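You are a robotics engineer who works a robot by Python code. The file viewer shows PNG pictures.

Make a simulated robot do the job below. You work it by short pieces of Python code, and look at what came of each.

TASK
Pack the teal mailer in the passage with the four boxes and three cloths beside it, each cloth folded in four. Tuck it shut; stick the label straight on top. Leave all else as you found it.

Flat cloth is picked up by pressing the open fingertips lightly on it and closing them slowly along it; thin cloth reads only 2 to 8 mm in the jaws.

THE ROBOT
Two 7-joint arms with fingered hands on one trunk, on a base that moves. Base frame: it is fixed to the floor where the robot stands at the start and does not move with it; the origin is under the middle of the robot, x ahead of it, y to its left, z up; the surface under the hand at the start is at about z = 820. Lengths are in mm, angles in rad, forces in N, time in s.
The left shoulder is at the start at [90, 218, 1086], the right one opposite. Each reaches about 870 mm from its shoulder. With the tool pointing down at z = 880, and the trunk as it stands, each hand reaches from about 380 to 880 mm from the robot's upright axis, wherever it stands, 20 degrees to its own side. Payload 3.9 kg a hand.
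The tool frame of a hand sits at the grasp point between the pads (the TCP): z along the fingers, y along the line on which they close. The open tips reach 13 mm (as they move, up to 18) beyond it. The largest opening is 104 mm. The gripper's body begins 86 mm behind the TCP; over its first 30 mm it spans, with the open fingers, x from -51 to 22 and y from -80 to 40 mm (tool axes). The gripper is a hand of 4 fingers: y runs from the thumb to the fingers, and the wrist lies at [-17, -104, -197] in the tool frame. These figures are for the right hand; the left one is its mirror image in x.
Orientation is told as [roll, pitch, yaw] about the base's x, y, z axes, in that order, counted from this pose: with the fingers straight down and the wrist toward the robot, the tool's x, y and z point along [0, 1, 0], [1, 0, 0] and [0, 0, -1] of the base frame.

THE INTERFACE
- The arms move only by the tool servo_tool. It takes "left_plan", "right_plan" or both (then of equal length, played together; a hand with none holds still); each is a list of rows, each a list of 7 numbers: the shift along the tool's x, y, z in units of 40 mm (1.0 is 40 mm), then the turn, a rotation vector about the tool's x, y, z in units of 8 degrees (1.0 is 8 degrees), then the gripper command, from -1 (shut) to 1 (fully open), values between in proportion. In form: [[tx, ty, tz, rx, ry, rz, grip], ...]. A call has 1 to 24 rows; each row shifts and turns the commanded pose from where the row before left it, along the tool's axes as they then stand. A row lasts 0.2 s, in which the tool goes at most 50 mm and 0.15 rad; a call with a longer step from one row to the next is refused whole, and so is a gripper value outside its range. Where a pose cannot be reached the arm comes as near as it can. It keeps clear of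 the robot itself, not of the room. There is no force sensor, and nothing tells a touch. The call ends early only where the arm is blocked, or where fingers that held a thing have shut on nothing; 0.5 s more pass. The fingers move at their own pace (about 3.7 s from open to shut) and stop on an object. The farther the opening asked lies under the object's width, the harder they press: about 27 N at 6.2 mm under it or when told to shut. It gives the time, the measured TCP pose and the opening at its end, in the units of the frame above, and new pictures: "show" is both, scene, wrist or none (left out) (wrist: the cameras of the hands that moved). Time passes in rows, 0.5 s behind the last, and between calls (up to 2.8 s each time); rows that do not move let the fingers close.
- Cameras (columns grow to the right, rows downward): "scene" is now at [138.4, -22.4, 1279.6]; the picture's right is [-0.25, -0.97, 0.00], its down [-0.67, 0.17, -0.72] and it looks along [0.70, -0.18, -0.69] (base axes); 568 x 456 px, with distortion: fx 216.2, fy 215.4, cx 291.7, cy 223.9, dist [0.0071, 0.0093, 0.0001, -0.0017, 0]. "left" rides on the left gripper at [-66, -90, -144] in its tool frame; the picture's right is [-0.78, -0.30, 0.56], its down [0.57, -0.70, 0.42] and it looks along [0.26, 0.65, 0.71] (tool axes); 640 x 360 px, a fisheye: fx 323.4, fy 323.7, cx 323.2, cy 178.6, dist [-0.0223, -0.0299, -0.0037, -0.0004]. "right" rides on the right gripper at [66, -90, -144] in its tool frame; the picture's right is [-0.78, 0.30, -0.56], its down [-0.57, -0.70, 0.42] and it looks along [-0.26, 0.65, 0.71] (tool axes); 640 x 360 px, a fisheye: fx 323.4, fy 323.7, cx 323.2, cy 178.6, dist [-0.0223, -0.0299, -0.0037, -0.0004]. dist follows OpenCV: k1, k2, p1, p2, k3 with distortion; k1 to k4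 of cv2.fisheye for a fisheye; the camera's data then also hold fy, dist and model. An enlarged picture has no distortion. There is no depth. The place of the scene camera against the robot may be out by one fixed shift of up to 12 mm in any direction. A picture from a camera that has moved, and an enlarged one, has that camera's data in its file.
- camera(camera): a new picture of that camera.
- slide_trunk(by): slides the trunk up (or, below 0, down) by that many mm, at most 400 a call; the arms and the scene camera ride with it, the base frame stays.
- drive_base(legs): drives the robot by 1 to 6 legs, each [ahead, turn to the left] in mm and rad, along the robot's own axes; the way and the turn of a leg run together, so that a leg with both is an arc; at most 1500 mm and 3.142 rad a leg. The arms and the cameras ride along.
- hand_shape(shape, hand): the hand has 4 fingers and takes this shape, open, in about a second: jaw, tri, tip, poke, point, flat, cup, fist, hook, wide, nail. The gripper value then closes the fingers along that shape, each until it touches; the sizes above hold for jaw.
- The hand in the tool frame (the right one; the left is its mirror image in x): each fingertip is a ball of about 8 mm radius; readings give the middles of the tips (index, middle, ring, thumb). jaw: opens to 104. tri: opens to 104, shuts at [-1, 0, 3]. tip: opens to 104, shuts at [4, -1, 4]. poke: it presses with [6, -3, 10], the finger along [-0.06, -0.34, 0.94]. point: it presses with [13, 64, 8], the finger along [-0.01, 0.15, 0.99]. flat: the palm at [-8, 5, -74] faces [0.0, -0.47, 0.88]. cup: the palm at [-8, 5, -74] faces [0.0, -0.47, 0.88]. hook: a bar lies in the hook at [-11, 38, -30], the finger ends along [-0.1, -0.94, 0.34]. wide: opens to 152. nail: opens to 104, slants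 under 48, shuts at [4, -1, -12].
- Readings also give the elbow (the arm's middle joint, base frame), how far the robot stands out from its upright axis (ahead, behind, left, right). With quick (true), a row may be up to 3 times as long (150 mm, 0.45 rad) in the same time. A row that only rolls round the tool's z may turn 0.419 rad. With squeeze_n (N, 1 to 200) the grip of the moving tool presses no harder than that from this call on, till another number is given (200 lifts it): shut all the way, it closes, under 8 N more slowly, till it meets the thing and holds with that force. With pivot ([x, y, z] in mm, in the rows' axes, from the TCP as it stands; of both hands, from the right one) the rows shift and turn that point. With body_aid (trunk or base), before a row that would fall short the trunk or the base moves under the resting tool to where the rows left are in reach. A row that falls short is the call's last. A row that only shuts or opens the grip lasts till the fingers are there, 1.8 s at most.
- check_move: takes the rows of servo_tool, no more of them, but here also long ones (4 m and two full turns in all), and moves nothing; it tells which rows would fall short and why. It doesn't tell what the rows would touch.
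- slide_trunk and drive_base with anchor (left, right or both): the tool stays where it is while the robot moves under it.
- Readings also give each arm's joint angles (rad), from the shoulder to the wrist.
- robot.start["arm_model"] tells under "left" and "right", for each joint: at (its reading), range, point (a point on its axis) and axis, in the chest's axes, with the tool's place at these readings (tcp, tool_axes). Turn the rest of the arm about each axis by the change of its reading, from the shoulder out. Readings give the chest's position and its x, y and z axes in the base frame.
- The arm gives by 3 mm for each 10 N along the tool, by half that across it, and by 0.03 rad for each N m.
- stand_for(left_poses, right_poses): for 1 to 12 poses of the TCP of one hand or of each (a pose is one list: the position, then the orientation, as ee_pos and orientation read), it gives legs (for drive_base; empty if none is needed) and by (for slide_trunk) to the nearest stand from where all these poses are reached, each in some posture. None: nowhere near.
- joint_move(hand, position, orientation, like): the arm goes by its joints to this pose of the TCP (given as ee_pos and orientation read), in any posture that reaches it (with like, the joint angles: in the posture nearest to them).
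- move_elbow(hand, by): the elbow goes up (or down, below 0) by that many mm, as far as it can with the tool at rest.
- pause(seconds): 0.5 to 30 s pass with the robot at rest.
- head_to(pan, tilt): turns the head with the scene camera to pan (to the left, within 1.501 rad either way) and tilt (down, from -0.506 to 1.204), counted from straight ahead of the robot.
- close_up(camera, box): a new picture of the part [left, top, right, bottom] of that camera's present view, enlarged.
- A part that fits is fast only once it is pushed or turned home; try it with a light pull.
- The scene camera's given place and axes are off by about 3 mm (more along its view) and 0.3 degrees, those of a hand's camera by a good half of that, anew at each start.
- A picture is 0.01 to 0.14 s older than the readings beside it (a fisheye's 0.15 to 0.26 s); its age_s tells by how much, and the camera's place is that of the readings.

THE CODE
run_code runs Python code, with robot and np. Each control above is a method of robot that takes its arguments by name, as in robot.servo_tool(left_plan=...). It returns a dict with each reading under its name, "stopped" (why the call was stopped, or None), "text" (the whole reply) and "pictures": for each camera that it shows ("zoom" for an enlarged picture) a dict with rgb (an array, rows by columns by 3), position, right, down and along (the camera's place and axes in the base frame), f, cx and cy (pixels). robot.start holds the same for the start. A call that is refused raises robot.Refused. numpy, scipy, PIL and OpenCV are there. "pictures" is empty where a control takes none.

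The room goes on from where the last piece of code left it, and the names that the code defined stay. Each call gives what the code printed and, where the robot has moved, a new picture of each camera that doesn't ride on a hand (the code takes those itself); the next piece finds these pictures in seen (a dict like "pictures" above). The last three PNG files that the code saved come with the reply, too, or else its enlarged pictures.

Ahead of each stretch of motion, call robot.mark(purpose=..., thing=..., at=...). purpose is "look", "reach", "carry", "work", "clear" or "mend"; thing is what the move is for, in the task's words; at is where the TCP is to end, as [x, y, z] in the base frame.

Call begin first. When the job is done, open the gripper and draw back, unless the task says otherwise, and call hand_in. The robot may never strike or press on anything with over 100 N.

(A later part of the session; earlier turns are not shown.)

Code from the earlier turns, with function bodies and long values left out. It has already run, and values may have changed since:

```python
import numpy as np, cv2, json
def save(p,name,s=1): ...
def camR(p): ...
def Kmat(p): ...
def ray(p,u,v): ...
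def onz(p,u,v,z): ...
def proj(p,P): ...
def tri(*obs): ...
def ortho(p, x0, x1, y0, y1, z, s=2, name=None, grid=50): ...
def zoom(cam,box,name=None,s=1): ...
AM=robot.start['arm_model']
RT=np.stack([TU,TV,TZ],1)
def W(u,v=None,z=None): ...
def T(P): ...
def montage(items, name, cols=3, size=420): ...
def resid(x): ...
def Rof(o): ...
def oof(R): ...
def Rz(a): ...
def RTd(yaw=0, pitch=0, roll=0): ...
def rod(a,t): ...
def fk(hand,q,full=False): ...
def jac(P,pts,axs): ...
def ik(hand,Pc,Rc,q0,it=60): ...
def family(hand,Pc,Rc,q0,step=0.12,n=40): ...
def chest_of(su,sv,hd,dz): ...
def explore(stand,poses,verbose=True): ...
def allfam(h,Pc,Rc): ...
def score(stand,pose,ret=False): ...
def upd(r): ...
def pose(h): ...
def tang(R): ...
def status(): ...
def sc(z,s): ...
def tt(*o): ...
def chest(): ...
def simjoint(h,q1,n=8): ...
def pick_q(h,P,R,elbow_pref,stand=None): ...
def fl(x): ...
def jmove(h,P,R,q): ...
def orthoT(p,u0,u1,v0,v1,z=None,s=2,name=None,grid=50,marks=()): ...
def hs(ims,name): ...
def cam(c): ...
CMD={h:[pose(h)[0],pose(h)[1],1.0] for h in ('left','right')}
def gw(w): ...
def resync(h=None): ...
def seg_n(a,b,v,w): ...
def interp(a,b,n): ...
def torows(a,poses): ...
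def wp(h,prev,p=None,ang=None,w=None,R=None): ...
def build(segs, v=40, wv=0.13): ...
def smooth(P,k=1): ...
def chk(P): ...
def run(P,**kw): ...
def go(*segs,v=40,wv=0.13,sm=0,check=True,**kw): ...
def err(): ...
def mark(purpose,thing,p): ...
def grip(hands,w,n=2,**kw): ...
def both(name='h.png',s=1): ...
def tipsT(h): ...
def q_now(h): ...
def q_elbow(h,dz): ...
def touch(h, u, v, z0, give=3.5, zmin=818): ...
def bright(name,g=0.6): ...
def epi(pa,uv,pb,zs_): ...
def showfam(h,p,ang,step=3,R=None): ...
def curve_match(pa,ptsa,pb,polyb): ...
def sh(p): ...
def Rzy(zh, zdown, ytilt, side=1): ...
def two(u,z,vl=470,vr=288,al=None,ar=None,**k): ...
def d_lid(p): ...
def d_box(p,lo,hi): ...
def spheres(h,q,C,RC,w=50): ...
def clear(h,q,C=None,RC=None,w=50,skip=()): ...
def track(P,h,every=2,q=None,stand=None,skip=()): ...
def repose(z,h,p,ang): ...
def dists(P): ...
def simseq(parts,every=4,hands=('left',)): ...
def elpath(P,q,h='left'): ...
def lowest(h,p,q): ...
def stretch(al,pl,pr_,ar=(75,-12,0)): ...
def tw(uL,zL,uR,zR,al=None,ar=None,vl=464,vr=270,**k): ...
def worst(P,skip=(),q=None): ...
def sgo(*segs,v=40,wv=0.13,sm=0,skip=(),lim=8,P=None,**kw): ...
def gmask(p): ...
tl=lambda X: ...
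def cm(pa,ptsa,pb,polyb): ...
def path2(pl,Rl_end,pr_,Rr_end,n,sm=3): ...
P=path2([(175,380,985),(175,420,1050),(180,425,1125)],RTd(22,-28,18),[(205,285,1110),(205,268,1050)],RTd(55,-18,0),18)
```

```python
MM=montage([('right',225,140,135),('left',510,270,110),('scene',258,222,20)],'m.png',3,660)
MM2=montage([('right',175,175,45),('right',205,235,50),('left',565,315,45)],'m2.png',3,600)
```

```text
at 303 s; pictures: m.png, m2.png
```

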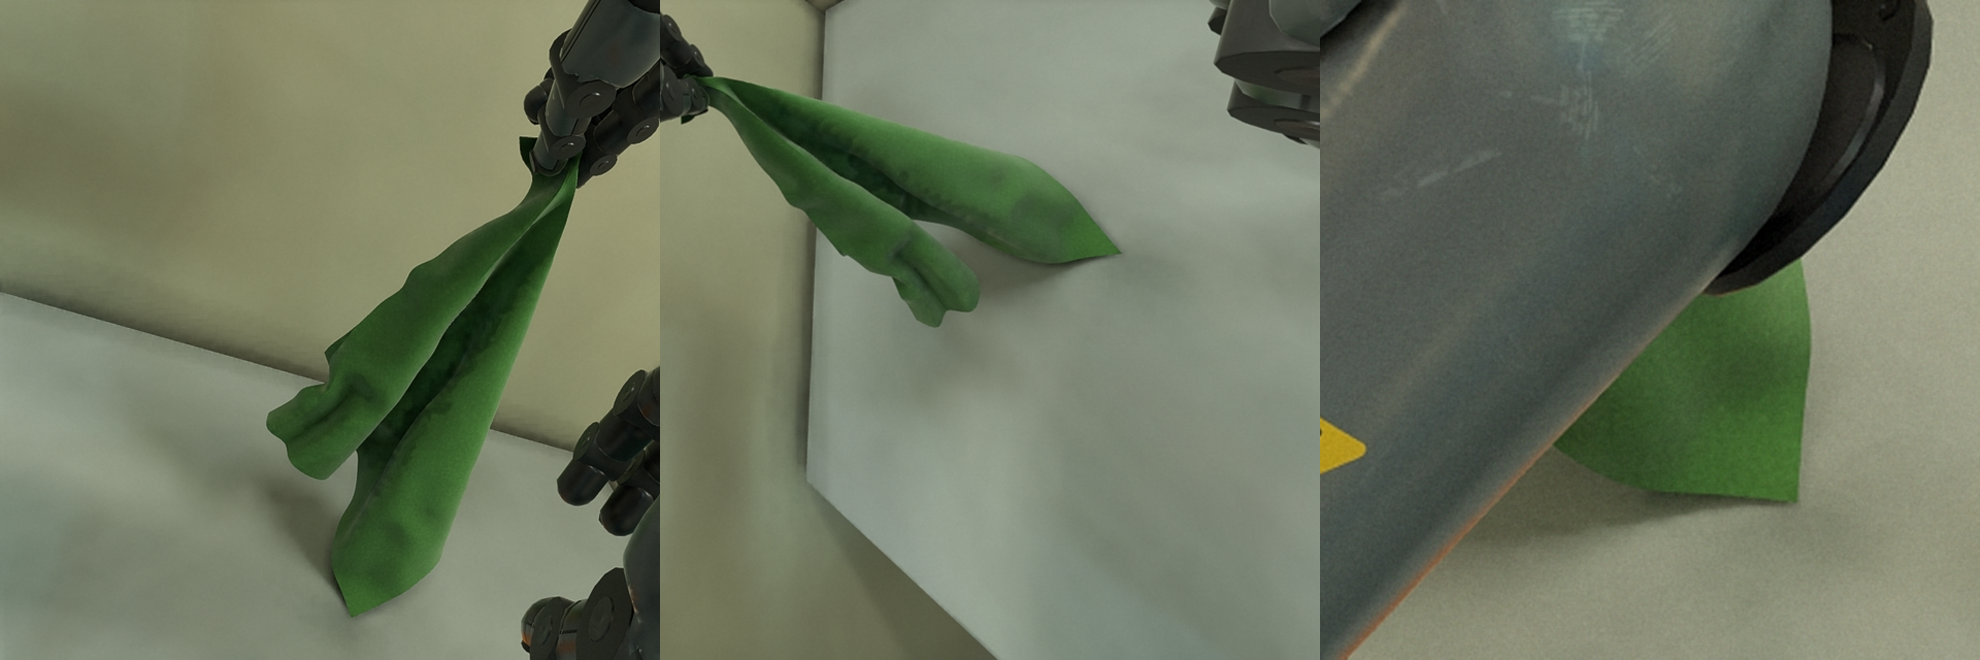

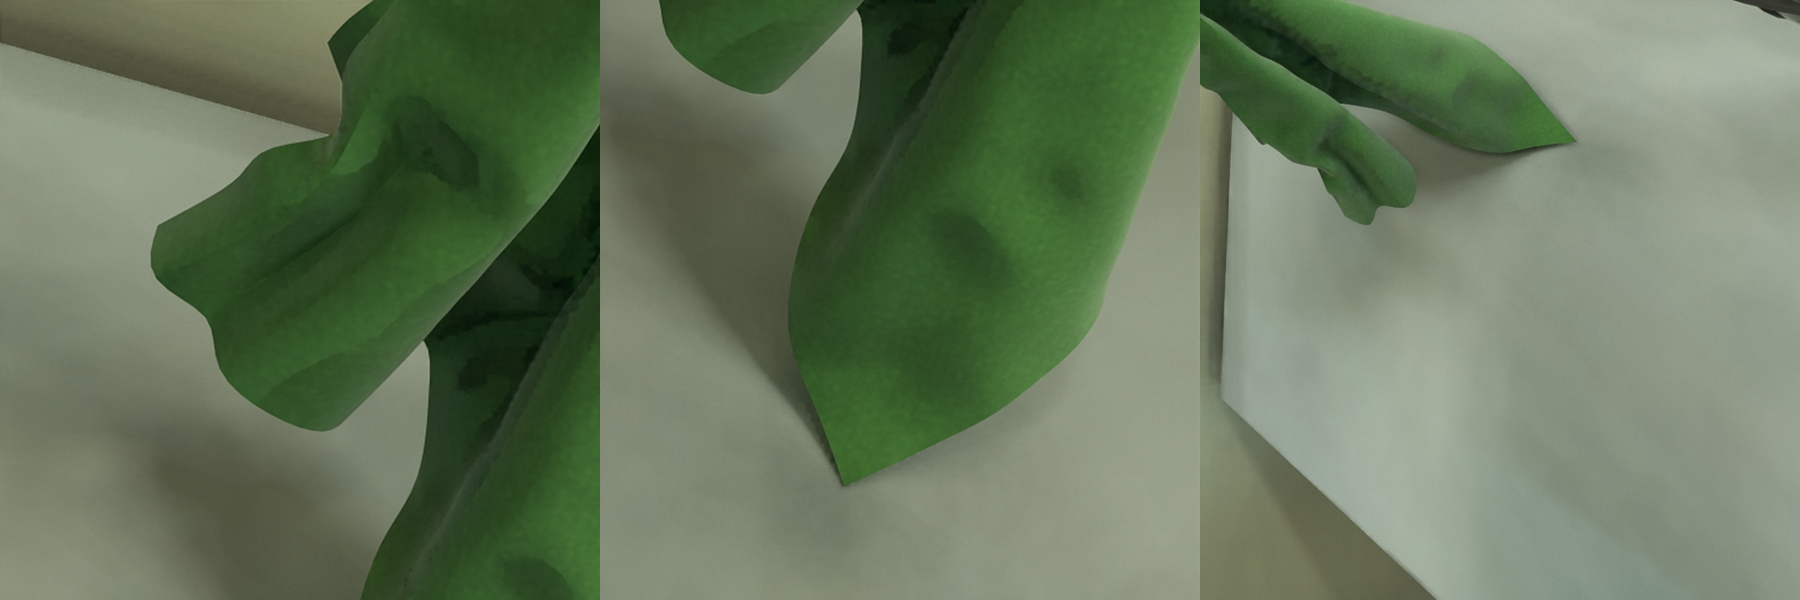

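```python
R_,L_,S_=MM[0],MM[1],sh(MM[2]); Pl,Rw=pose('left'); tl=lambda X:(Rw.T@(W(*X)-Pl)).round(0)
print('tip',tt((R_,352,617),(L_,1122,253),(S_,1798,501)))
print('own',tt((R_,519,137),(L_,681,123)))
R2,R3,L2=MM2
print('lobe'); cm(R2,[(158,225),(152,265),(210,320),(225,380),(320,430)],L2,[(1320,170),(1335,200),(1345,216),(1368,224),(1376,207),(1405,207),(1417,190)])
print('left silhouette'); cm(R_,[(530,195),(460,238),(413,268),(405,287),(365,320),(325,352),(326,385),(300,392)],L_,[(712,108),(740,140),(762,172),(790,203),(808,212),(843,255),(852,256),(870,271),(893,277),(903,298),(918,320),(937,327)]);
```

```text
tip (array([196.3, 351.3, 821.3]), [0.5, 1.3, 1.6])
own (array([ 156.7,  436.3, 1120.7]), [3.6, 3.6])
lobe
(158, 225) [120. 444. 903.] tool [ -18. -147.  177.] 1.7
(152, 265) [127. 460. 880.] tool [ -16. -147.  205.] 0.0
(210, 320) [131. 429. 895.] tool [ -38. -147.  179.] 0.1
(225, 380) [135. 418. 890.] tool [ -51. -150.  180.] 0.1
(320, 430) [146. 403. 898.] tool [ -67. -143.  169.] 3.3
left silhouette
(530, 195) [ 148.  389. 1109.] tool [-20. -45. -13.] 0.0
(460, 238) [ 116.  356. 1085.] tool [-38. -94. -18.] 0.6
(413, 268) [ 120.  381. 1055.] tool [-28. -97.  20.] 2.4
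(405, 287) [ 124.  390. 1042.] tool [-26. -97.  37.] 0.6
(365, 320) [132. 425. 999.] tool [-13. -99.  91.] 1.2
(325, 352) [142. 472. 940.] tool [   4. -102.  165.] 2.2
(326, 385) [137. 438. 940.] tool [ -21. -118.  147.] 0.0
(300, 392) [262. 779. 671.] tool [122. -30. 566.] 0.0
at 303 s; pictures: none, as the robot has not moved
```

```python
MN=montage([('right',295,40,40),('left',370,262,55),('right',235,110,50)],'m.png',3,640); bright('m.png',1.6)
```

```text
at 303 s; pictures: m.png
```

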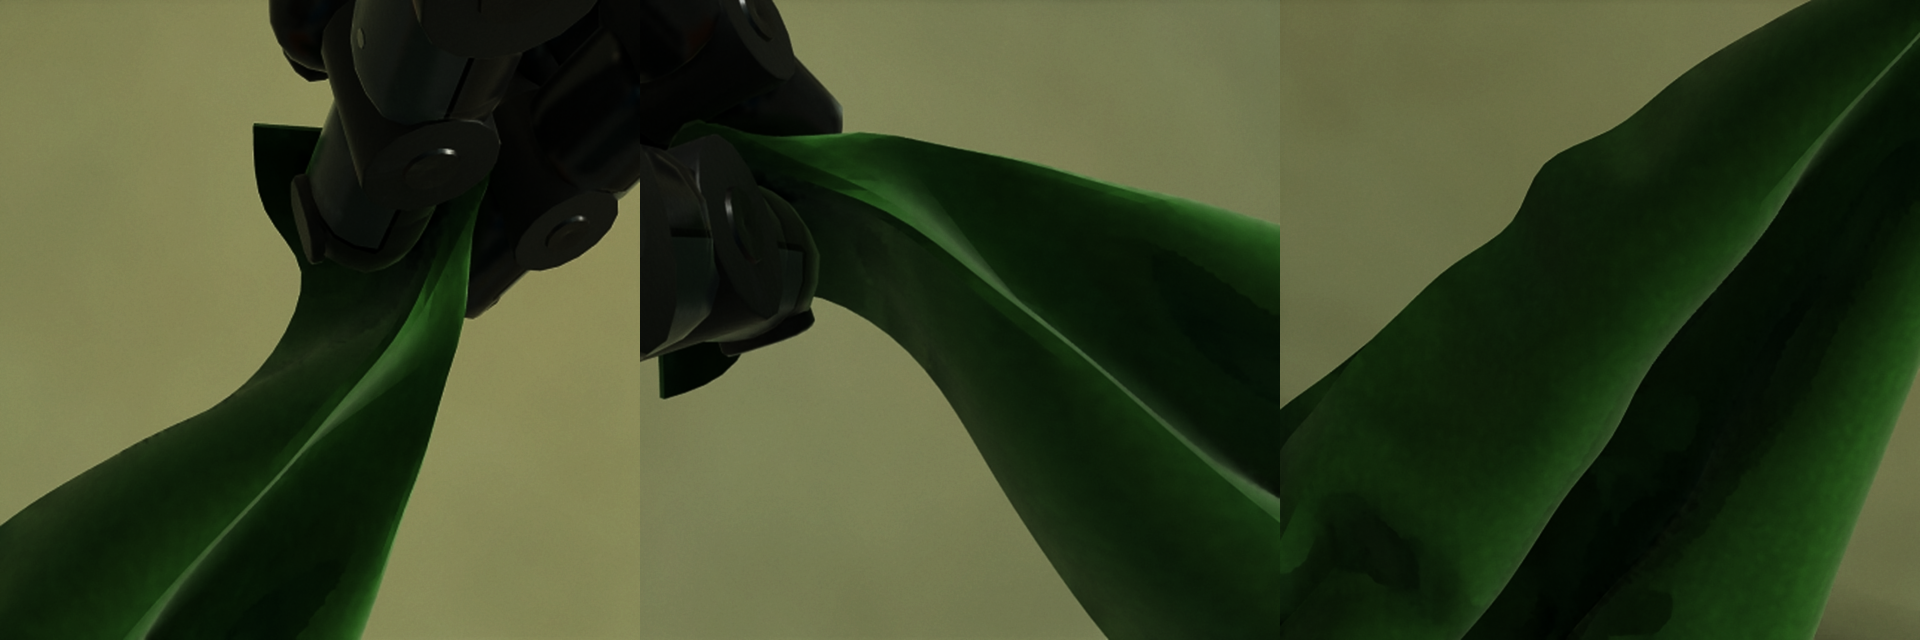

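```python
print(np.array(AM['left']['range']).round(2).tolist())
for al,pl_ in [((-90,0,75),(210,350,1175)),((-80,0,65),(210,350,1175)),((-100,0,75),(220,340,1175)),((-70,0,60),(210,350,1175))]:
    P=path2([pl_],RTd(*al),None,None,18); print(al); track(P,'left',4)
```

```text
[[-1.15, 2.97], [-0.4, 2.57], [-2.57, 2.57], [0.03, 2.51], [-2.86, 2.86], [-2.01, 2.01], [-3.0, 3.0]]
(-90, 0, 75)
l 0  tcp [ 182  421 1128] wr [  19  316 1240] el [-230  452 1043] m 0.34 j 4 q4 2.2 (88, 'upper', 'wallL')
l 4  tcp [ 188  404 1139] wr [  -8  335 1220] el [-268  500 1063] m 0.25 j 4 q4 2.3 (40, 'upper', 'wallL')
l 8  tcp [ 195  388 1150] wr [ -19  369 1210] el [-295  549 1104] m 0.22 j 4 q4 2.3 (-9, 'upper', 'wallL')
l 12  tcp [ 202  371 1161] wr [ -11  410 1215] el [-303  591 1166] m 0.24 j 4 q4 2.3 (-51, 'upper', 'wallL')
l 16  tcp [ 208  354 1172] wr [  15  447 1235] el [-287  617 1243] m 0.33 j 4 q4 2.2 (-77, 'upper', 'wallL')
l 17  tcp [ 210  350 1175] wr [  24  454 1242] el [-280  619 1263] m 0.36 j 4 q4 2.2 (-79, 'upper', 'wallL')
worst (-79, 'upper', 'wallL', 17)
(-80, 0, 65)
l 0  tcp [ 182  421 1128] wr [  21  317 1242] el [-227  450 1043] m 0.34 j 4 q4 2.2 (90, 'upper', 'wallL')
l 4  tcp [ 188  404 1139] wr [  -1  333 1234] el [-253  493 1061] m 0.25 j 4 q4 2.3 (47, 'upper', 'wallL')
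l 8  tcp [ 195  388 1150] wr [ -10  359 1234] el [-272  538 1095] m 0.19 j 4 q4 2.3 (2, 'upper', 'wallL')
l 12  tcp [ 202  371 1161] wr [  -4  390 1245] el [-279  583 1155] m 0.16 j 4 q4 2.4 (-43, 'upper', 'wallL')
l 16  tcp [ 208  354 1172] wr [  16  418 1266] el [-271  616 1244] m 0.17 j 4 q4 2.3 (-76, 'upper', 'wallL')
l 17  tcp [ 210  350 1175] wr [  23  423 1273] el [-267  619 1270] m 0.17 j 4 q4 2.3 (-79, 'upper', 'wallL')
worst (-79, 'upper', 'wallL', 17)
(-100, 0, 75)
l 0  tcp [ 182  420 1128] wr [  18  317 1239] el [-232  452 1043] m 0.34 j 4 q4 2.2 (88, 'upper', 'wallL')
l 4  tcp [ 191  401 1139] wr [ -10  342 1215] el [-275  505 1066] m 0.25 j 4 q4 2.3 (35, 'upper', 'wallL')
l 8  tcp [ 200  382 1150] wr [ -17  384 1204] el [-302  555 1111] m 0.24 j 4 q4 2.3 (-15, 'upper', 'wallL')
l 12  tcp [ 209  364 1161] wr [   2  430 1210] el [-301  595 1176] m 0.31 j 4 q4 2.2 (-55, 'upper', 'wallL')
l 16  tcp [ 218  345 1172] wr [  42  468 1234] el [-271  616 1245] m 0.47 j 4 q4 2.0 (-76, 'upper', 'wallL')
l 17  tcp [ 220  340 1175] wr [  55  475 1242] el [-260  617 1258] m 0.52 j 4 q4 2.0 (-77, 'upper', 'wallL')
worst (-77, 'upper', 'wallL', 17)
(-70, 0, 60)
l 0  tcp [ 182  421 1128] wr [  22  316 1244] el [-225  449 1043] m 0.35 j 4 q4 2.2 (91, 'upper', 'wallL')
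l 4  tcp [ 188  404 1139] wr [   6  328 1242] el [-241  485 1059] m 0.26 j 4 q4 2.2 (55, 'upper', 'wallL')
l 8  tcp [ 195  388 1150] wr [  -2  347 1248] el [-252  524 1086] m 0.2 j 4 q4 2.3 (16, 'upper', 'wallL')
l 12  tcp [ 202  371 1161] wr [   2  369 1261] el [-255  563 1129] m 0.15 j 4 q4 2.4 (-23, 'upper', 'wallL')
l 16  tcp [ 208  354 1172] wr [  17  389 1282] el [-250  597 1191] m 0.14 j 4 q4 2.4 (-57, 'upper', 'wallL')
l 17  tcp [ 210  350 1175] wr [  22  393 1288] el [-247  603 1208] m 0.14 j 4 q4 2.4 (-63, 'upper', 'wallL')
worst (-63, 'upper', 'wallL', 17)
at 303 s; pictures: none, as the robot has not moved
```

```python
print(q_now('left').round(2))
showfam('left',(210,350,1175),(-90,0,75),step=4)
```

```text
[ 0.31  0.36 -0.58  2.14 -0.53 -1.56  0.65]
left (210, 350, 1175) (-90, 0, 75) 62
  el [-254  465 1044] wr [  24  455 1242] [ 0.21  0.42  0.02  1.96 -1.8   1.03  1.02] m 0.55 4
  el [-275  547 1104] wr [  24  455 1242] [ 0.25  0.79 -0.19  1.96 -1.55  0.71  1.07] m 0.55 4
  el [-281  595 1177] wr [  24  454 1242] [ 0.36  1.1  -0.44  1.98 -1.25  0.42  0.98] m 0.53 4
  el [-280  613 1228] wr [  24  454 1242] [ 0.48  1.28 -0.68  2.02 -0.87  0.23  0.71] m 0.49 4
  el [-279  618 1253] wr [  24  454 1242] [ 0.57  1.37 -0.84  2.09 -0.47  0.12  0.34] m 0.42 4
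  el [-280  620 1265] wr [  24  454 1242] [ 0.61  1.41 -0.91  2.18 -0.05  0.05 -0.06] m 0.34 4
  el [-282  620 1267] wr [  24  454 1242] [ 0.61  1.42 -0.9   2.25  0.37 -0.02 -0.47] m 0.26 4
  el [-286  619 1256] wr [  24  454 1242] [ 0.54  1.39 -0.78  2.31  0.78 -0.12 -0.87] m 0.2 4
  el [-291  610 1215] wr [  24  455 1242] [ 0.4   1.25 -0.55  2.33  1.09 -0.29 -1.23] m 0.18 4
  el [-290  570 1132] wr [  24  454 1242] [ 0.24  0.94 -0.31  2.33  1.17 -0.59 -1.49] m 0.18 4
  el [-272  488 1055] wr [  24  454 1242] [ 0.18  0.54 -0.15  2.32  1.1  -0.95 -1.68] m 0.19 4
  el [-238  383 1019] wr [  24  454 1242] [ 0.19  0.12 -0.02  2.31  0.96 -1.28 -1.86] m 0.21 4
  el [-196  278 1033] wr [  24  455 1242] [ 0.26 -0.28  0.13  2.29  0.77 -1.57 -2.07] m 0.12 2
  el [-224  584 1440] wr [  24  455 1242] [ 2.01  1.43 -2.24  2.   -1.96 -0.4   2.32] m 0.32 3
  el [-239  601 1406] wr [  24  455 1242] [ 1.73  1.52 -1.88  2.04 -2.23 -0.25  2.53] m 0.47 4
  el [-249  609 1384] wr [  24  455 1242] [ 1.5   1.55 -1.57  2.1  -2.56 -0.15  2.83] m 0.17 7
at 303 s; pictures: none, as the robot has not moved
```

```python
C,RC=chest()
def fam_of(h,p,R):
    C,RC=chest(); fam=allfam(h,RC.T@(W(*p)-C),RC.T@R); return fam,np.array([T(C+RC@fk(h,q,True)[2][3]) for q in fam])
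def jclear(h,q1,n=16,skip=(),w=30,q0=None):
    C,RC=chest(); q0=q_now(h) if q0 is None else q0
    return min((clear(h,q0+(q1-q0)*s,C,RC,w,skip)+(round(s,2),) for s in np.linspace(0,1,n+1)))
fam,E=fam_of('left',(210,350,1175),RTd(-90,0,75)); q0=q_now('left')
c=[i for i in range(len(fam)) if E[i,1]<475 and E[i,2]<1100]
c.sort(key=lambda i:np.abs(fam[i]-q0).max())
for i in c[:4]: print(E[i].round(0),fam[i].round(2),np.abs(fam[i]-q0).max().round(2),jclear('left',fam[i]))
qa=fam[c[0]]; simjoint('left',qa)
c2=[i for i in c if fam[i][5]<0]; qb=fam[c2[0]]; print(qb.round(2),jclear('left',qb)); simjoint('left',qb)
```

```text
[-265.  464. 1041.] [ 0.18  0.43 -0.12  2.32  1.07 -1.03 -1.72] 2.37 (76, 'upper', 'wallL', np.float64(1.0))
[-257.  437. 1031.] [ 0.18  0.33 -0.08  2.31  1.04 -1.12 -1.77] 2.42 (92, 'barrel', 'wallL', np.float64(1.0))
[-248.  410. 1023.] [ 0.18  0.22 -0.05  2.31  1.   -1.2  -1.81] 2.47 (92, 'barrel', 'wallL', np.float64(1.0))
[-238.  383. 1019.] [ 0.19  0.12 -0.02  2.31  0.96 -1.28 -1.86] 2.51 (92, 'barrel', 'wallL', np.float64(1.0))
left tcp [ 179.  426. 1125.] wrist [  27.  315. 1245.] elbow [-221.  441. 1041.] z [ 0.3   0.46 -0.84]
left tcp [ 184.  425. 1108.] wrist [  31.  339. 1247.] elbow [-226.  444. 1041.] z [ 0.26  0.46 -0.85]
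left tcp [ 189.  421. 1097.] wrist [  34.  362. 1247.] elbow [-231.  447. 1040.] z [ 0.28  0.46 -0.84]
left tcp [ 194.  413. 1093.] wrist [  35.  383. 1247.] elbow [-237.  450. 1040.] z [ 0.36  0.45 -0.82]
left tcp [ 200.  403. 1095.] wrist [  36.  402. 1246.] elbow [-242.  452. 1040.] z [ 0.48  0.41 -0.78]
left tcp [ 206.  391. 1104.] wrist [  35.  418. 1244.] elbow [-248.  455. 1040.] z [ 0.62  0.34 -0.71]
left tcp [ 210.  377. 1120.] wrist [  32.  433. 1243.] elbow [-253.  458. 1041.] z [ 0.76  0.24 -0.6 ]
left tcp [ 212.  363. 1144.] wrist [  29.  445. 1242.] elbow [-259.  461. 1041.] z [ 0.88  0.12 -0.45]
left tcp [ 210.  350. 1175.] wrist [  24.  454. 1242.] elbow [-265.  464. 1041.] z [ 0.97 -0.   -0.26]
[ 0.18  0.43 -0.12  2.32  1.07 -1.03 -1.72] (76, 'upper', 'wallL', np.float64(1.0))
left tcp [ 179.  426. 1125.] wrist [  27.  315. 1245.] elbow [-221.  441. 1041.] z [ 0.3   0.46 -0.84]
left tcp [ 184.  425. 1108.] wrist [  31.  339. 1247.] elbow [-226.  444. 1041.] z [ 0.26  0.46 -0.85]
left tcp [ 189.  421. 1097.] wrist [  34.  362. 1247.] elbow [-231.  447. 1040.] z [ 0.28  0.46 -0.84]
left tcp [ 194.  413. 1093.] wrist [  35.  383. 1247.] elbow [-237.  450. 1040.] z [ 0.36  0.45 -0.82]
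left tcp [ 200.  403. 1095.] wrist [  36.  402. 1246.] elbow [-242.  452. 1040.] z [ 0.48  0.41 -0.78]
left tcp [ 206.  391. 1104.] wrist [  35.  418. 1244.] elbow [-248.  455. 1040.] z [ 0.62  0.34 -0.71]
left tcp [ 210.  377. 1120.] wrist [  32.  433. 1243.] elbow [-253.  458. 1041.] z [ 0.76  0.24 -0.6 ]
left tcp [ 212.  363. 1144.] wrist [  29.  445. 1242.] elbow [-259.  461. 1041.] z [ 0.88  0.12 -0.45]
left tcp [ 210.  350. 1175.] wrist [  24.  454. 1242.] elbow [-265.  464. 1041.] z [ 0.97 -0.   -0.26]
at 303 s; pictures: none, as the robot has not moved
```

```python
def rows_along(h,q1,n,pend,lift=0):
    C,RC=chest(); q0=q_now(h); p0=T(CMD[h][0]); P=[]
    Rfix=CMD[h][1]@(RC@fk(h,q0,True)[1]).T
    for s in np.linspace(0,1,n+1)[1:]:
        A=fk(h,q0+(q1-q0)*s,True)[1]; p=p0+(np.array(pend)-p0)*s+np.array([0,0,lift*np.sin(np.pi*s)])
        P.append([W(*p),Rfix@RC@A,CMD[h][2]])
    return {h:P}
for i in (c[0],c[2],c[3]):
    P=rows_along('left',fam[i],20,(210,350,1175),15); E_,q_=elpath(P,q0); print(E_[:,1].round(0).astype(int),q_.round(2))
```

```text
[446 453 460 466 474 481 487 494 501 507 513 519 523 528 531 535 537 540
 542 544] [ 0.21  0.79 -0.24  2.32  1.18 -0.72 -1.57]
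[445 451 457 463 469 475 481 487 494 499 505 510 514 518 521 524 526 528
 529 530] [ 0.2   0.73 -0.21  2.32  1.16 -0.78 -1.6 ]
[445 450 455 461 467 473 479 484 490 496 501 506 510 514 517 520 521 523
 523 524] [ 0.2   0.7  -0.2   2.32  1.16 -0.81 -1.61]
at 303 s; pictures: none, as the robot has not moved
```

```python
Pr=path2(None,None,[(175,215,985)],RT@Rzy(108,22,0,side=-1),20); track(Pr,'right',5)
mark('mend','green cloth',(210,350,1175))
upd(robot.move_elbow(hand='left',by=-24)); status()
P=rows_along('left',fam[c[3]],20,(210,350,1175),15); P['right']=Pr['right']
E_,q_=elpath(P,q_now('left')); print(E_[:,1].round(0).astype(int))
sgo(P=P,lim=20); status(); err()
z=zoom('scene',[190,120,330,260],'z.png',1.5); both('h.png')
```

```text
r 0  tcp [ 151  234 1047] wr [  67   75 1179] el [ -64 -225 1062] m 0.18 j 4 q4 2.3 (84, 'finger', 'lid')
r 5  tcp [ 157  229 1030] wr [  93   53 1152] el [ -87 -230 1055] m 0.23 j 4 q4 2.3 (67, 'finger', 'lid')
r 10  tcp [ 164  224 1014] wr [ 114   33 1117] el [-105 -233 1051] m 0.29 j 4 q4 2.2 (51, 'finger', 'lid')
r 15  tcp [170 219 998] wr [ 128   15 1077] el [-118 -235 1048] m 0.37 j 4 q4 2.1 (41, 'palm', 'lid')
r 19  tcp [175 215 985] wr [ 134    3 1043] el [-125 -235 1046] m 0.44 j 4 q4 2.1 (37, 'palm', 'lid')
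worst (37, 'palm', 'lid', 19)
t 303.9 stopped None
left T [ 178.7  426.7 1125.1] ypr [ 22.1 -28.1  18.4] grip 0.0 jaw elbow [-227.  382. 1023.] q [ 0.24  0.16 -0.49  2.11 -0.66 -1.46  0.49]
right T [ 149.4  237.1 1050.9] ypr [ 55.3 -24.5  -0.2] grip 33.6 tri elbow [ -56. -222. 1065.] q [ 0.22  0.65 -0.77  2.33  0.16 -0.96  0.53]
base [-316.   91.] 16.9 chest z 1296.5 out [600.0, 240.0, 320.0, 450.0]
[387 392 398 404 410 417 423 430 436 443 449 455 461 466 471 475 478 481
 484 486]
clear {'left': (54, 'upper', 'wallL', 19), 'right': (37, 'palm', 'lid', 19)}
t 308.9 stopped None
left T [ 209.5  351.3 1174.6] ypr [-90.1  -0.3  75.2] grip 0.0 jaw elbow [-276.  496. 1060.] q [ 0.18  0.57 -0.15  2.32  1.13 -0.92 -1.68]
right T [174.5 216.4 985.3] ypr [17.9  0.  68.1] grip 33.6 tri elbow [-127. -232. 1045.] q [-0.04  0.57 -0.48  2.07  1.01 -0.54  0.79]
base [-316.   91.] 16.9 chest z 1296.0 out [590.0, 240.0, 450.0, 440.0]
left meas-cmd [-0.5  1.3 -0.4] rot [ 0.18 -0.13  0.21] w 0.0 tips [[-7.0, 3.5, 5.3], [10.7, 2.5, 4.6], [29.0, 0.5, 0.2], [3.0, -6.6, 3.3]]
right meas-cmd [-0.5  1.4  0.3] rot [ 0.12  0.04 -0.06] w 33.6 tips [[8.9, 24.8, 3.6], [-10.8, 25.2, 3.3], [-30.2, -7.0, -53.7], [-0.4, -26.5, 2.5]]
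at 310 s; pictures: scene, z.png, h.png
```

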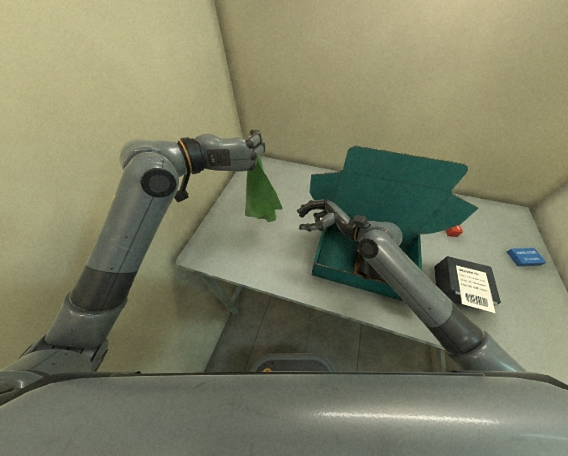

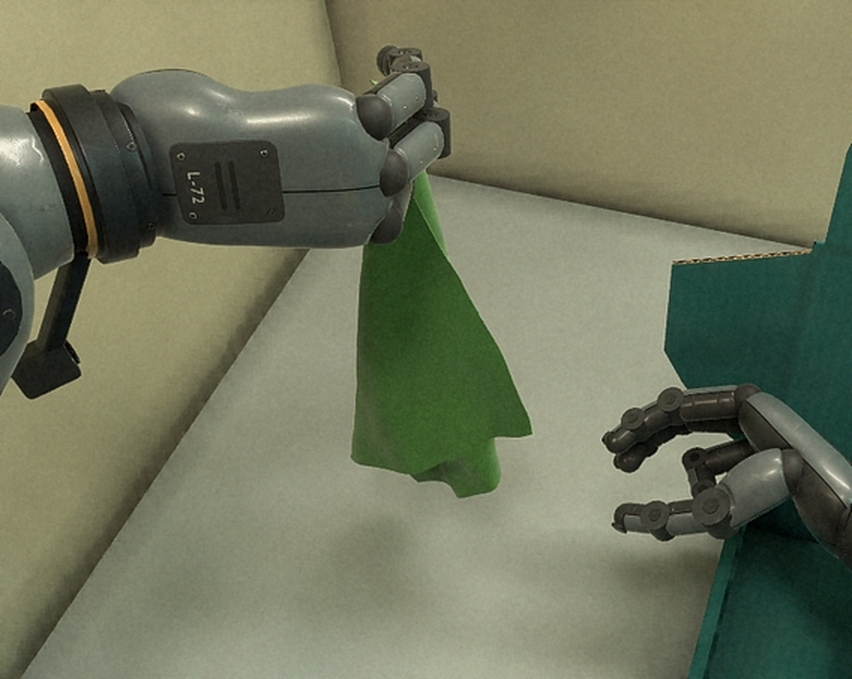

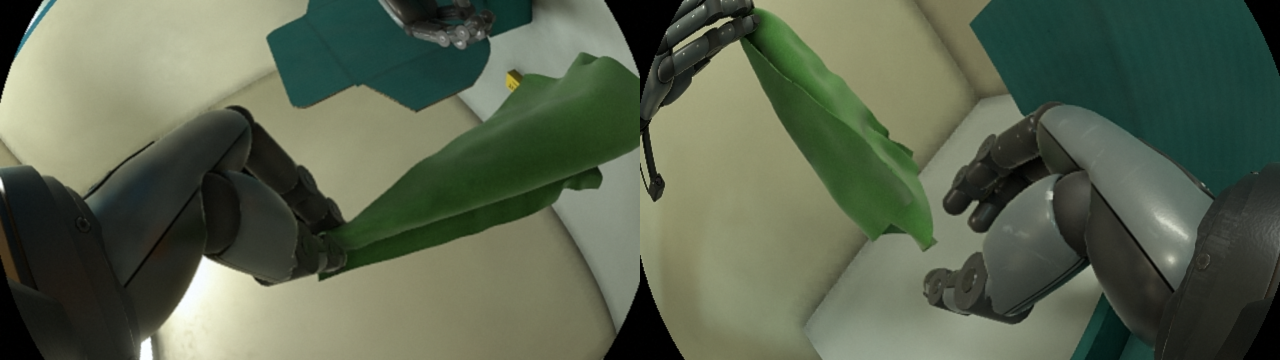

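```python
MM=montage([('scene',268,205,22),('right',250,195,62),('left',550,100,70)],'m.png',3,640); bright('m.png',0.75)
```

```text
at 312 s; pictures: m.png
```

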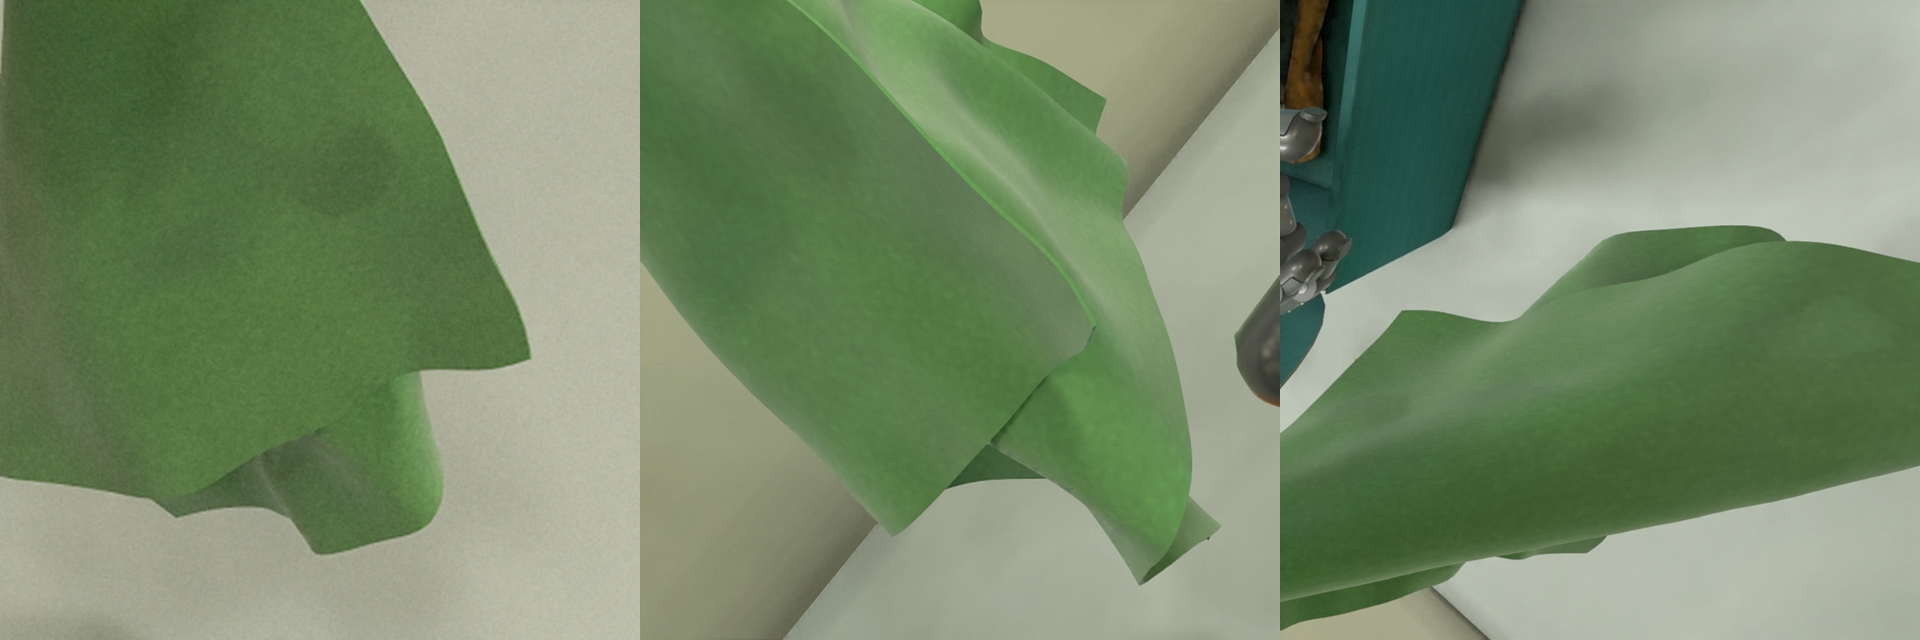

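```python
S_,R_,L_=sh(MM[0]),MM[1],MM[2]; Pl,Rw=pose('right'); tl=lambda X:(Rw.T@(W(*X)-Pl)).round(0)
print('C',tt((S_,531,359),(R_,1096,326),(L_,1401,310)), tt((R_,1096,326),(L_,1401,310)))
print('side'); cm(R_,[(1080,290),(1040,245),(980,195),(920,130),(860,62)],S_,[(531,359),(520,310),(485,245),(440,135),(400,65),(360,0)])
print('lower'); cm(R_,[(1085,347),(1050,372),(1020,405),(985,447),(945,490)],S_,[(531,359),(490,369),(420,372),(380,385),(330,425),(270,447),(210,485),(160,498),(80,490),(0,478)])
print('lower L'); cm(R_,[(1085,347),(1050,372),(1020,405)],L_,[(1401,310),(1450,312),(1500,322),(1530,312),(1600,290),(1680,272),(1760,243)])
print('lobe',tt((S_,320,553),(R_,1142,584)))
```

```text
C (array([200.4, 287.5, 982.3]), [2.8, 1.9, 2.0]) (array([200.2, 290.1, 982.9]), [0.4, 0.4])
side
(1080, 290) [200. 286. 991.] tool [27. 46. 52.] 0.1
(1040, 245) [ 202.  290. 1000.] tool [36. 49. 51.] 0.0
(980, 195) [ 201.  293. 1011.] tool [48. 49. 51.] 0.1
(920, 130) [ 203.  298. 1024.] tool [61. 52. 50.] 0.1
(860, 62) [ 205.  303. 1036.] tool [74. 55. 49.] 0.0
lower
(1085, 347) [196. 290. 982.] tool [20. 43. 60.] 0.0
(1050, 372) [196. 310. 972.] tool [19. 49. 82.] 0.0
(1020, 405) [190. 319. 968.] tool [19. 47. 93.] 0.0
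(985, 447) [183. 327. 964.] tool [ 18.  42. 103.] 0.0
(945, 490) [175. 341. 957.] tool [ 18.  39. 120.] 0.0
lower L
(1085, 347) [201. 303. 975.] tool [18. 52. 73.] 0.0
(1050, 372) [199. 321. 967.] tool [17. 56. 92.] 0.0
(1020, 405) [193. 328. 963.] tool [ 17.  52. 102.] 0.1
lobe (array([186.5, 333.4, 912.1]), [0.2, 0.2])
at 312 s; pictures: none, as the robot has not moved
```

```python
Rg=Rzy(102,22,0,side=-1); Gp=np.array([196.,305,991]); pre=Gp-45*Rg[:,2]
mark('mend','green cloth corner',tuple(Gp))
sgo(dict(right=dict(p=tuple(pre),R=RT@Rg,w=26)),dict(right=dict(p=tuple(Gp)),n=3),sm=1); status(); err()
MM=montage([('scene',274,205,22),('right',290,235,62),('left',530,100,70)],'m.png',3,640); bright('m.png',0.75)
```

```text
clear {'right': (18, 'palm', 'lid', 2)}
t 313.7 stopped None
left T [ 209.3  351.  1174.8] ypr [-90.1  -0.3  75.1] grip 0.0 jaw elbow [-276.  496. 1060.] q [ 0.18  0.57 -0.15  2.32  1.13 -0.92 -1.67]
right T [195.2 306.6 990.5] ypr [12.1  0.3 67.7] grip 25.4 tri elbow [-128. -130. 1012.] q [ 0.06  0.22 -0.55  1.89  0.55 -0.59  1.  ]
base [-316.   91.] 16.9 chest z 1296.1 out [610.0, 240.0, 450.0, 340.0]
left meas-cmd [-0.7  1.  -0.2] rot [ 0.18 -0.07  0.21] w 0.0 tips [[-7.0, 3.5, 5.3], [10.7, 2.5, 4.6], [29.0, 0.5, 0.2], [3.0, -6.6, 3.3]]
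right meas-cmd [-0.8  1.6 -0.5] rot [-0.33  0.22  0.1 ] w 25.4 tips [[8.6, 20.5, 4.6], [-10.0, 21.1, 2.9], [-30.2, -7.0, -53.7], [-1.1, -21.1, 2.9]]
at 315 s; pictures: scene, m.png
```

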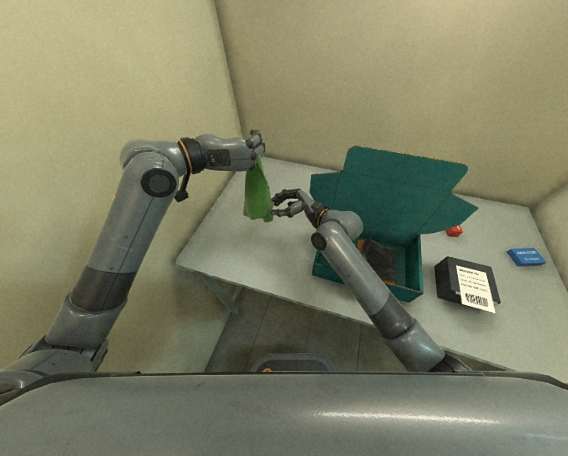

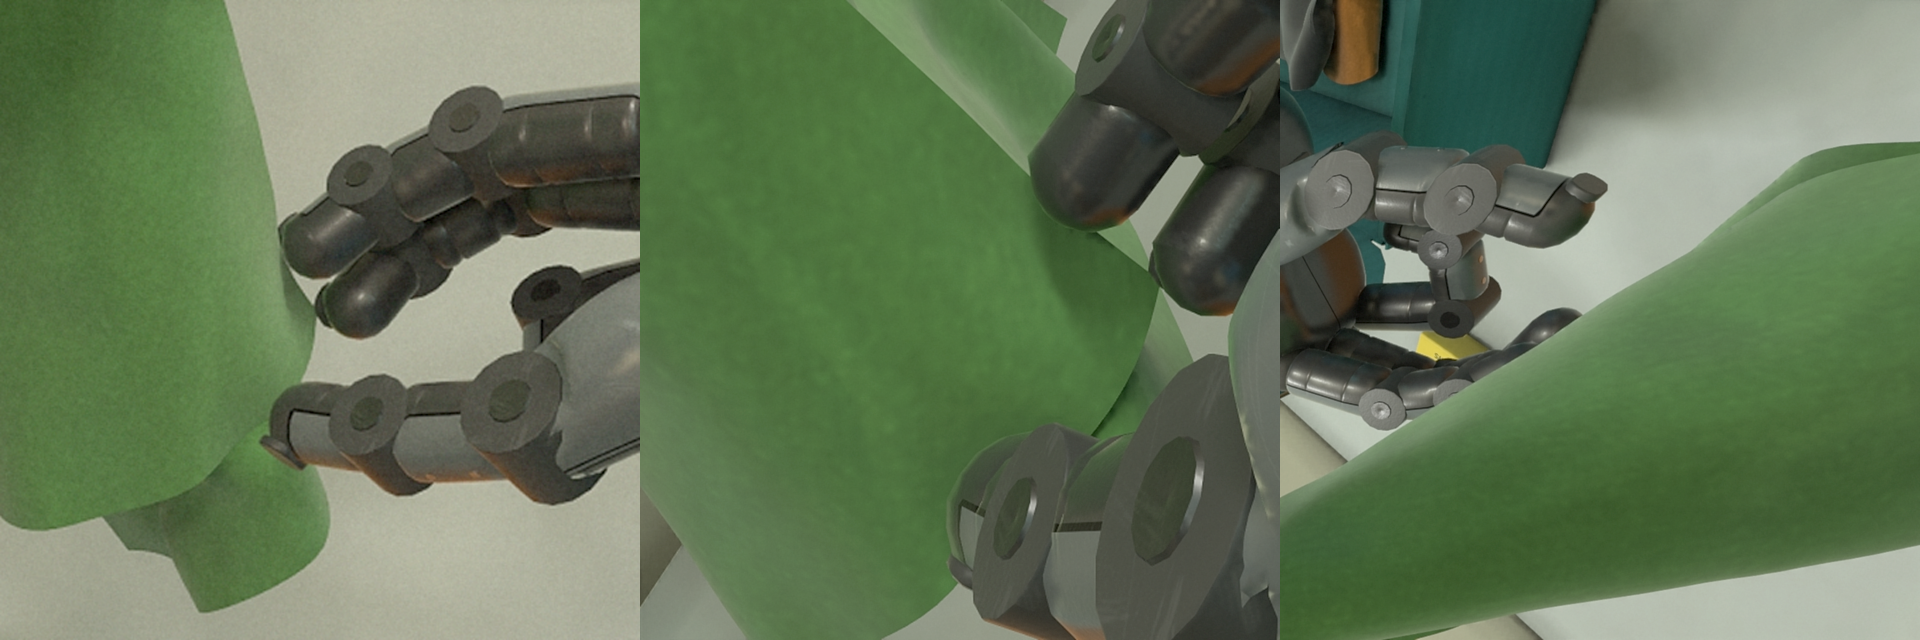

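```python
ims=[]
for i in range(4):
    z=zoom('scene',[240,170,300,230]); z2=zoom('right',[220,160,360,300])
    ims.append(np.vstack([cv2.resize(np.asarray(z['rgb']).astype(np.uint8),(400,400)),cv2.resize(np.asarray(z2['rgb']).astype(np.uint8),(400,400))]))
    if i<3: upd(robot.pause(seconds=0.5))
hs(ims,'m.png')
```

```text
at 319 s; pictures: scene, m.png
```

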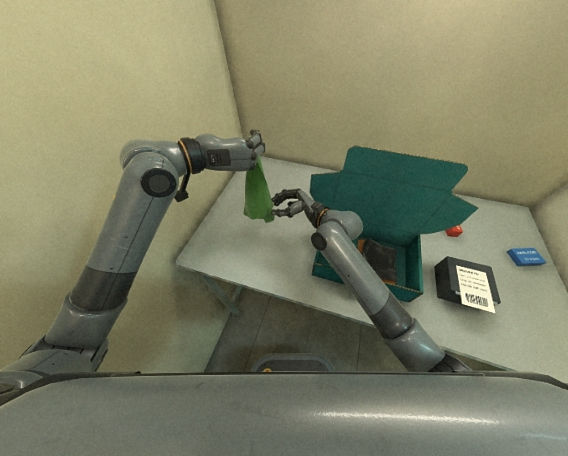

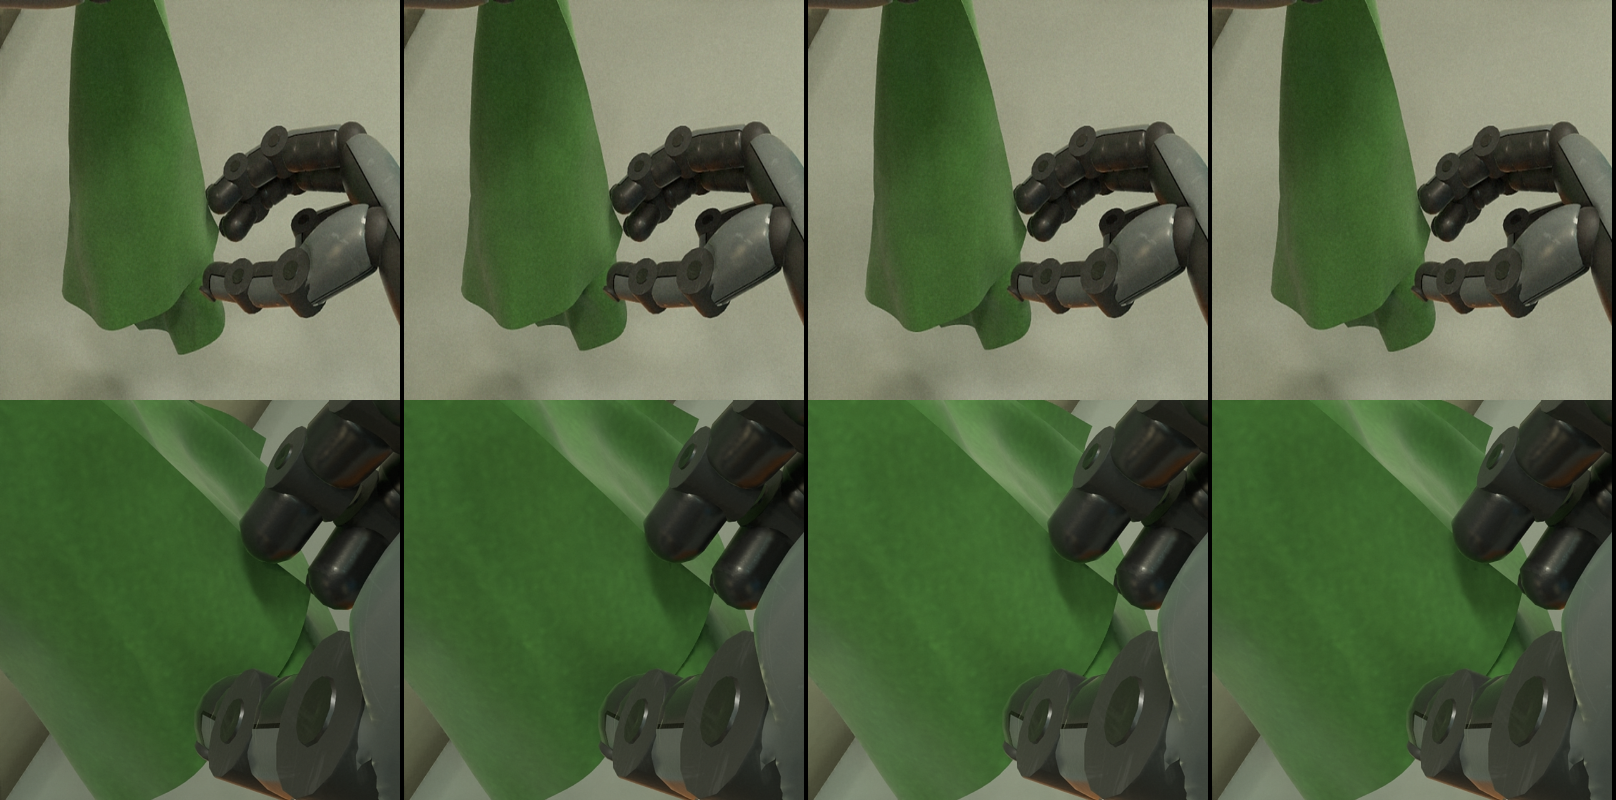

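```python
mark('mend','green cloth corner',tuple(Gp))
sgo(dict(right=dict(p=tuple(Gp-40*Rg[:,2]-4*Rg[:,1]),w=36),n=7))
MM=montage([('scene',274,205,22),('right',280,215,62),('left',530,100,70)],'m.png',3,640); bright('m.png',0.75)
upd(robot.pause(seconds=0.5))
MM2=montage([('scene',274,205,22),('right',280,215,62),('left',530,100,70)],'m2.png',3,640); bright('m2.png',0.75)
```

```text
clear {'right': (20, 'palm', 'lid', 6)}
at 321 s; pictures: scene, m.png, m2.png
```

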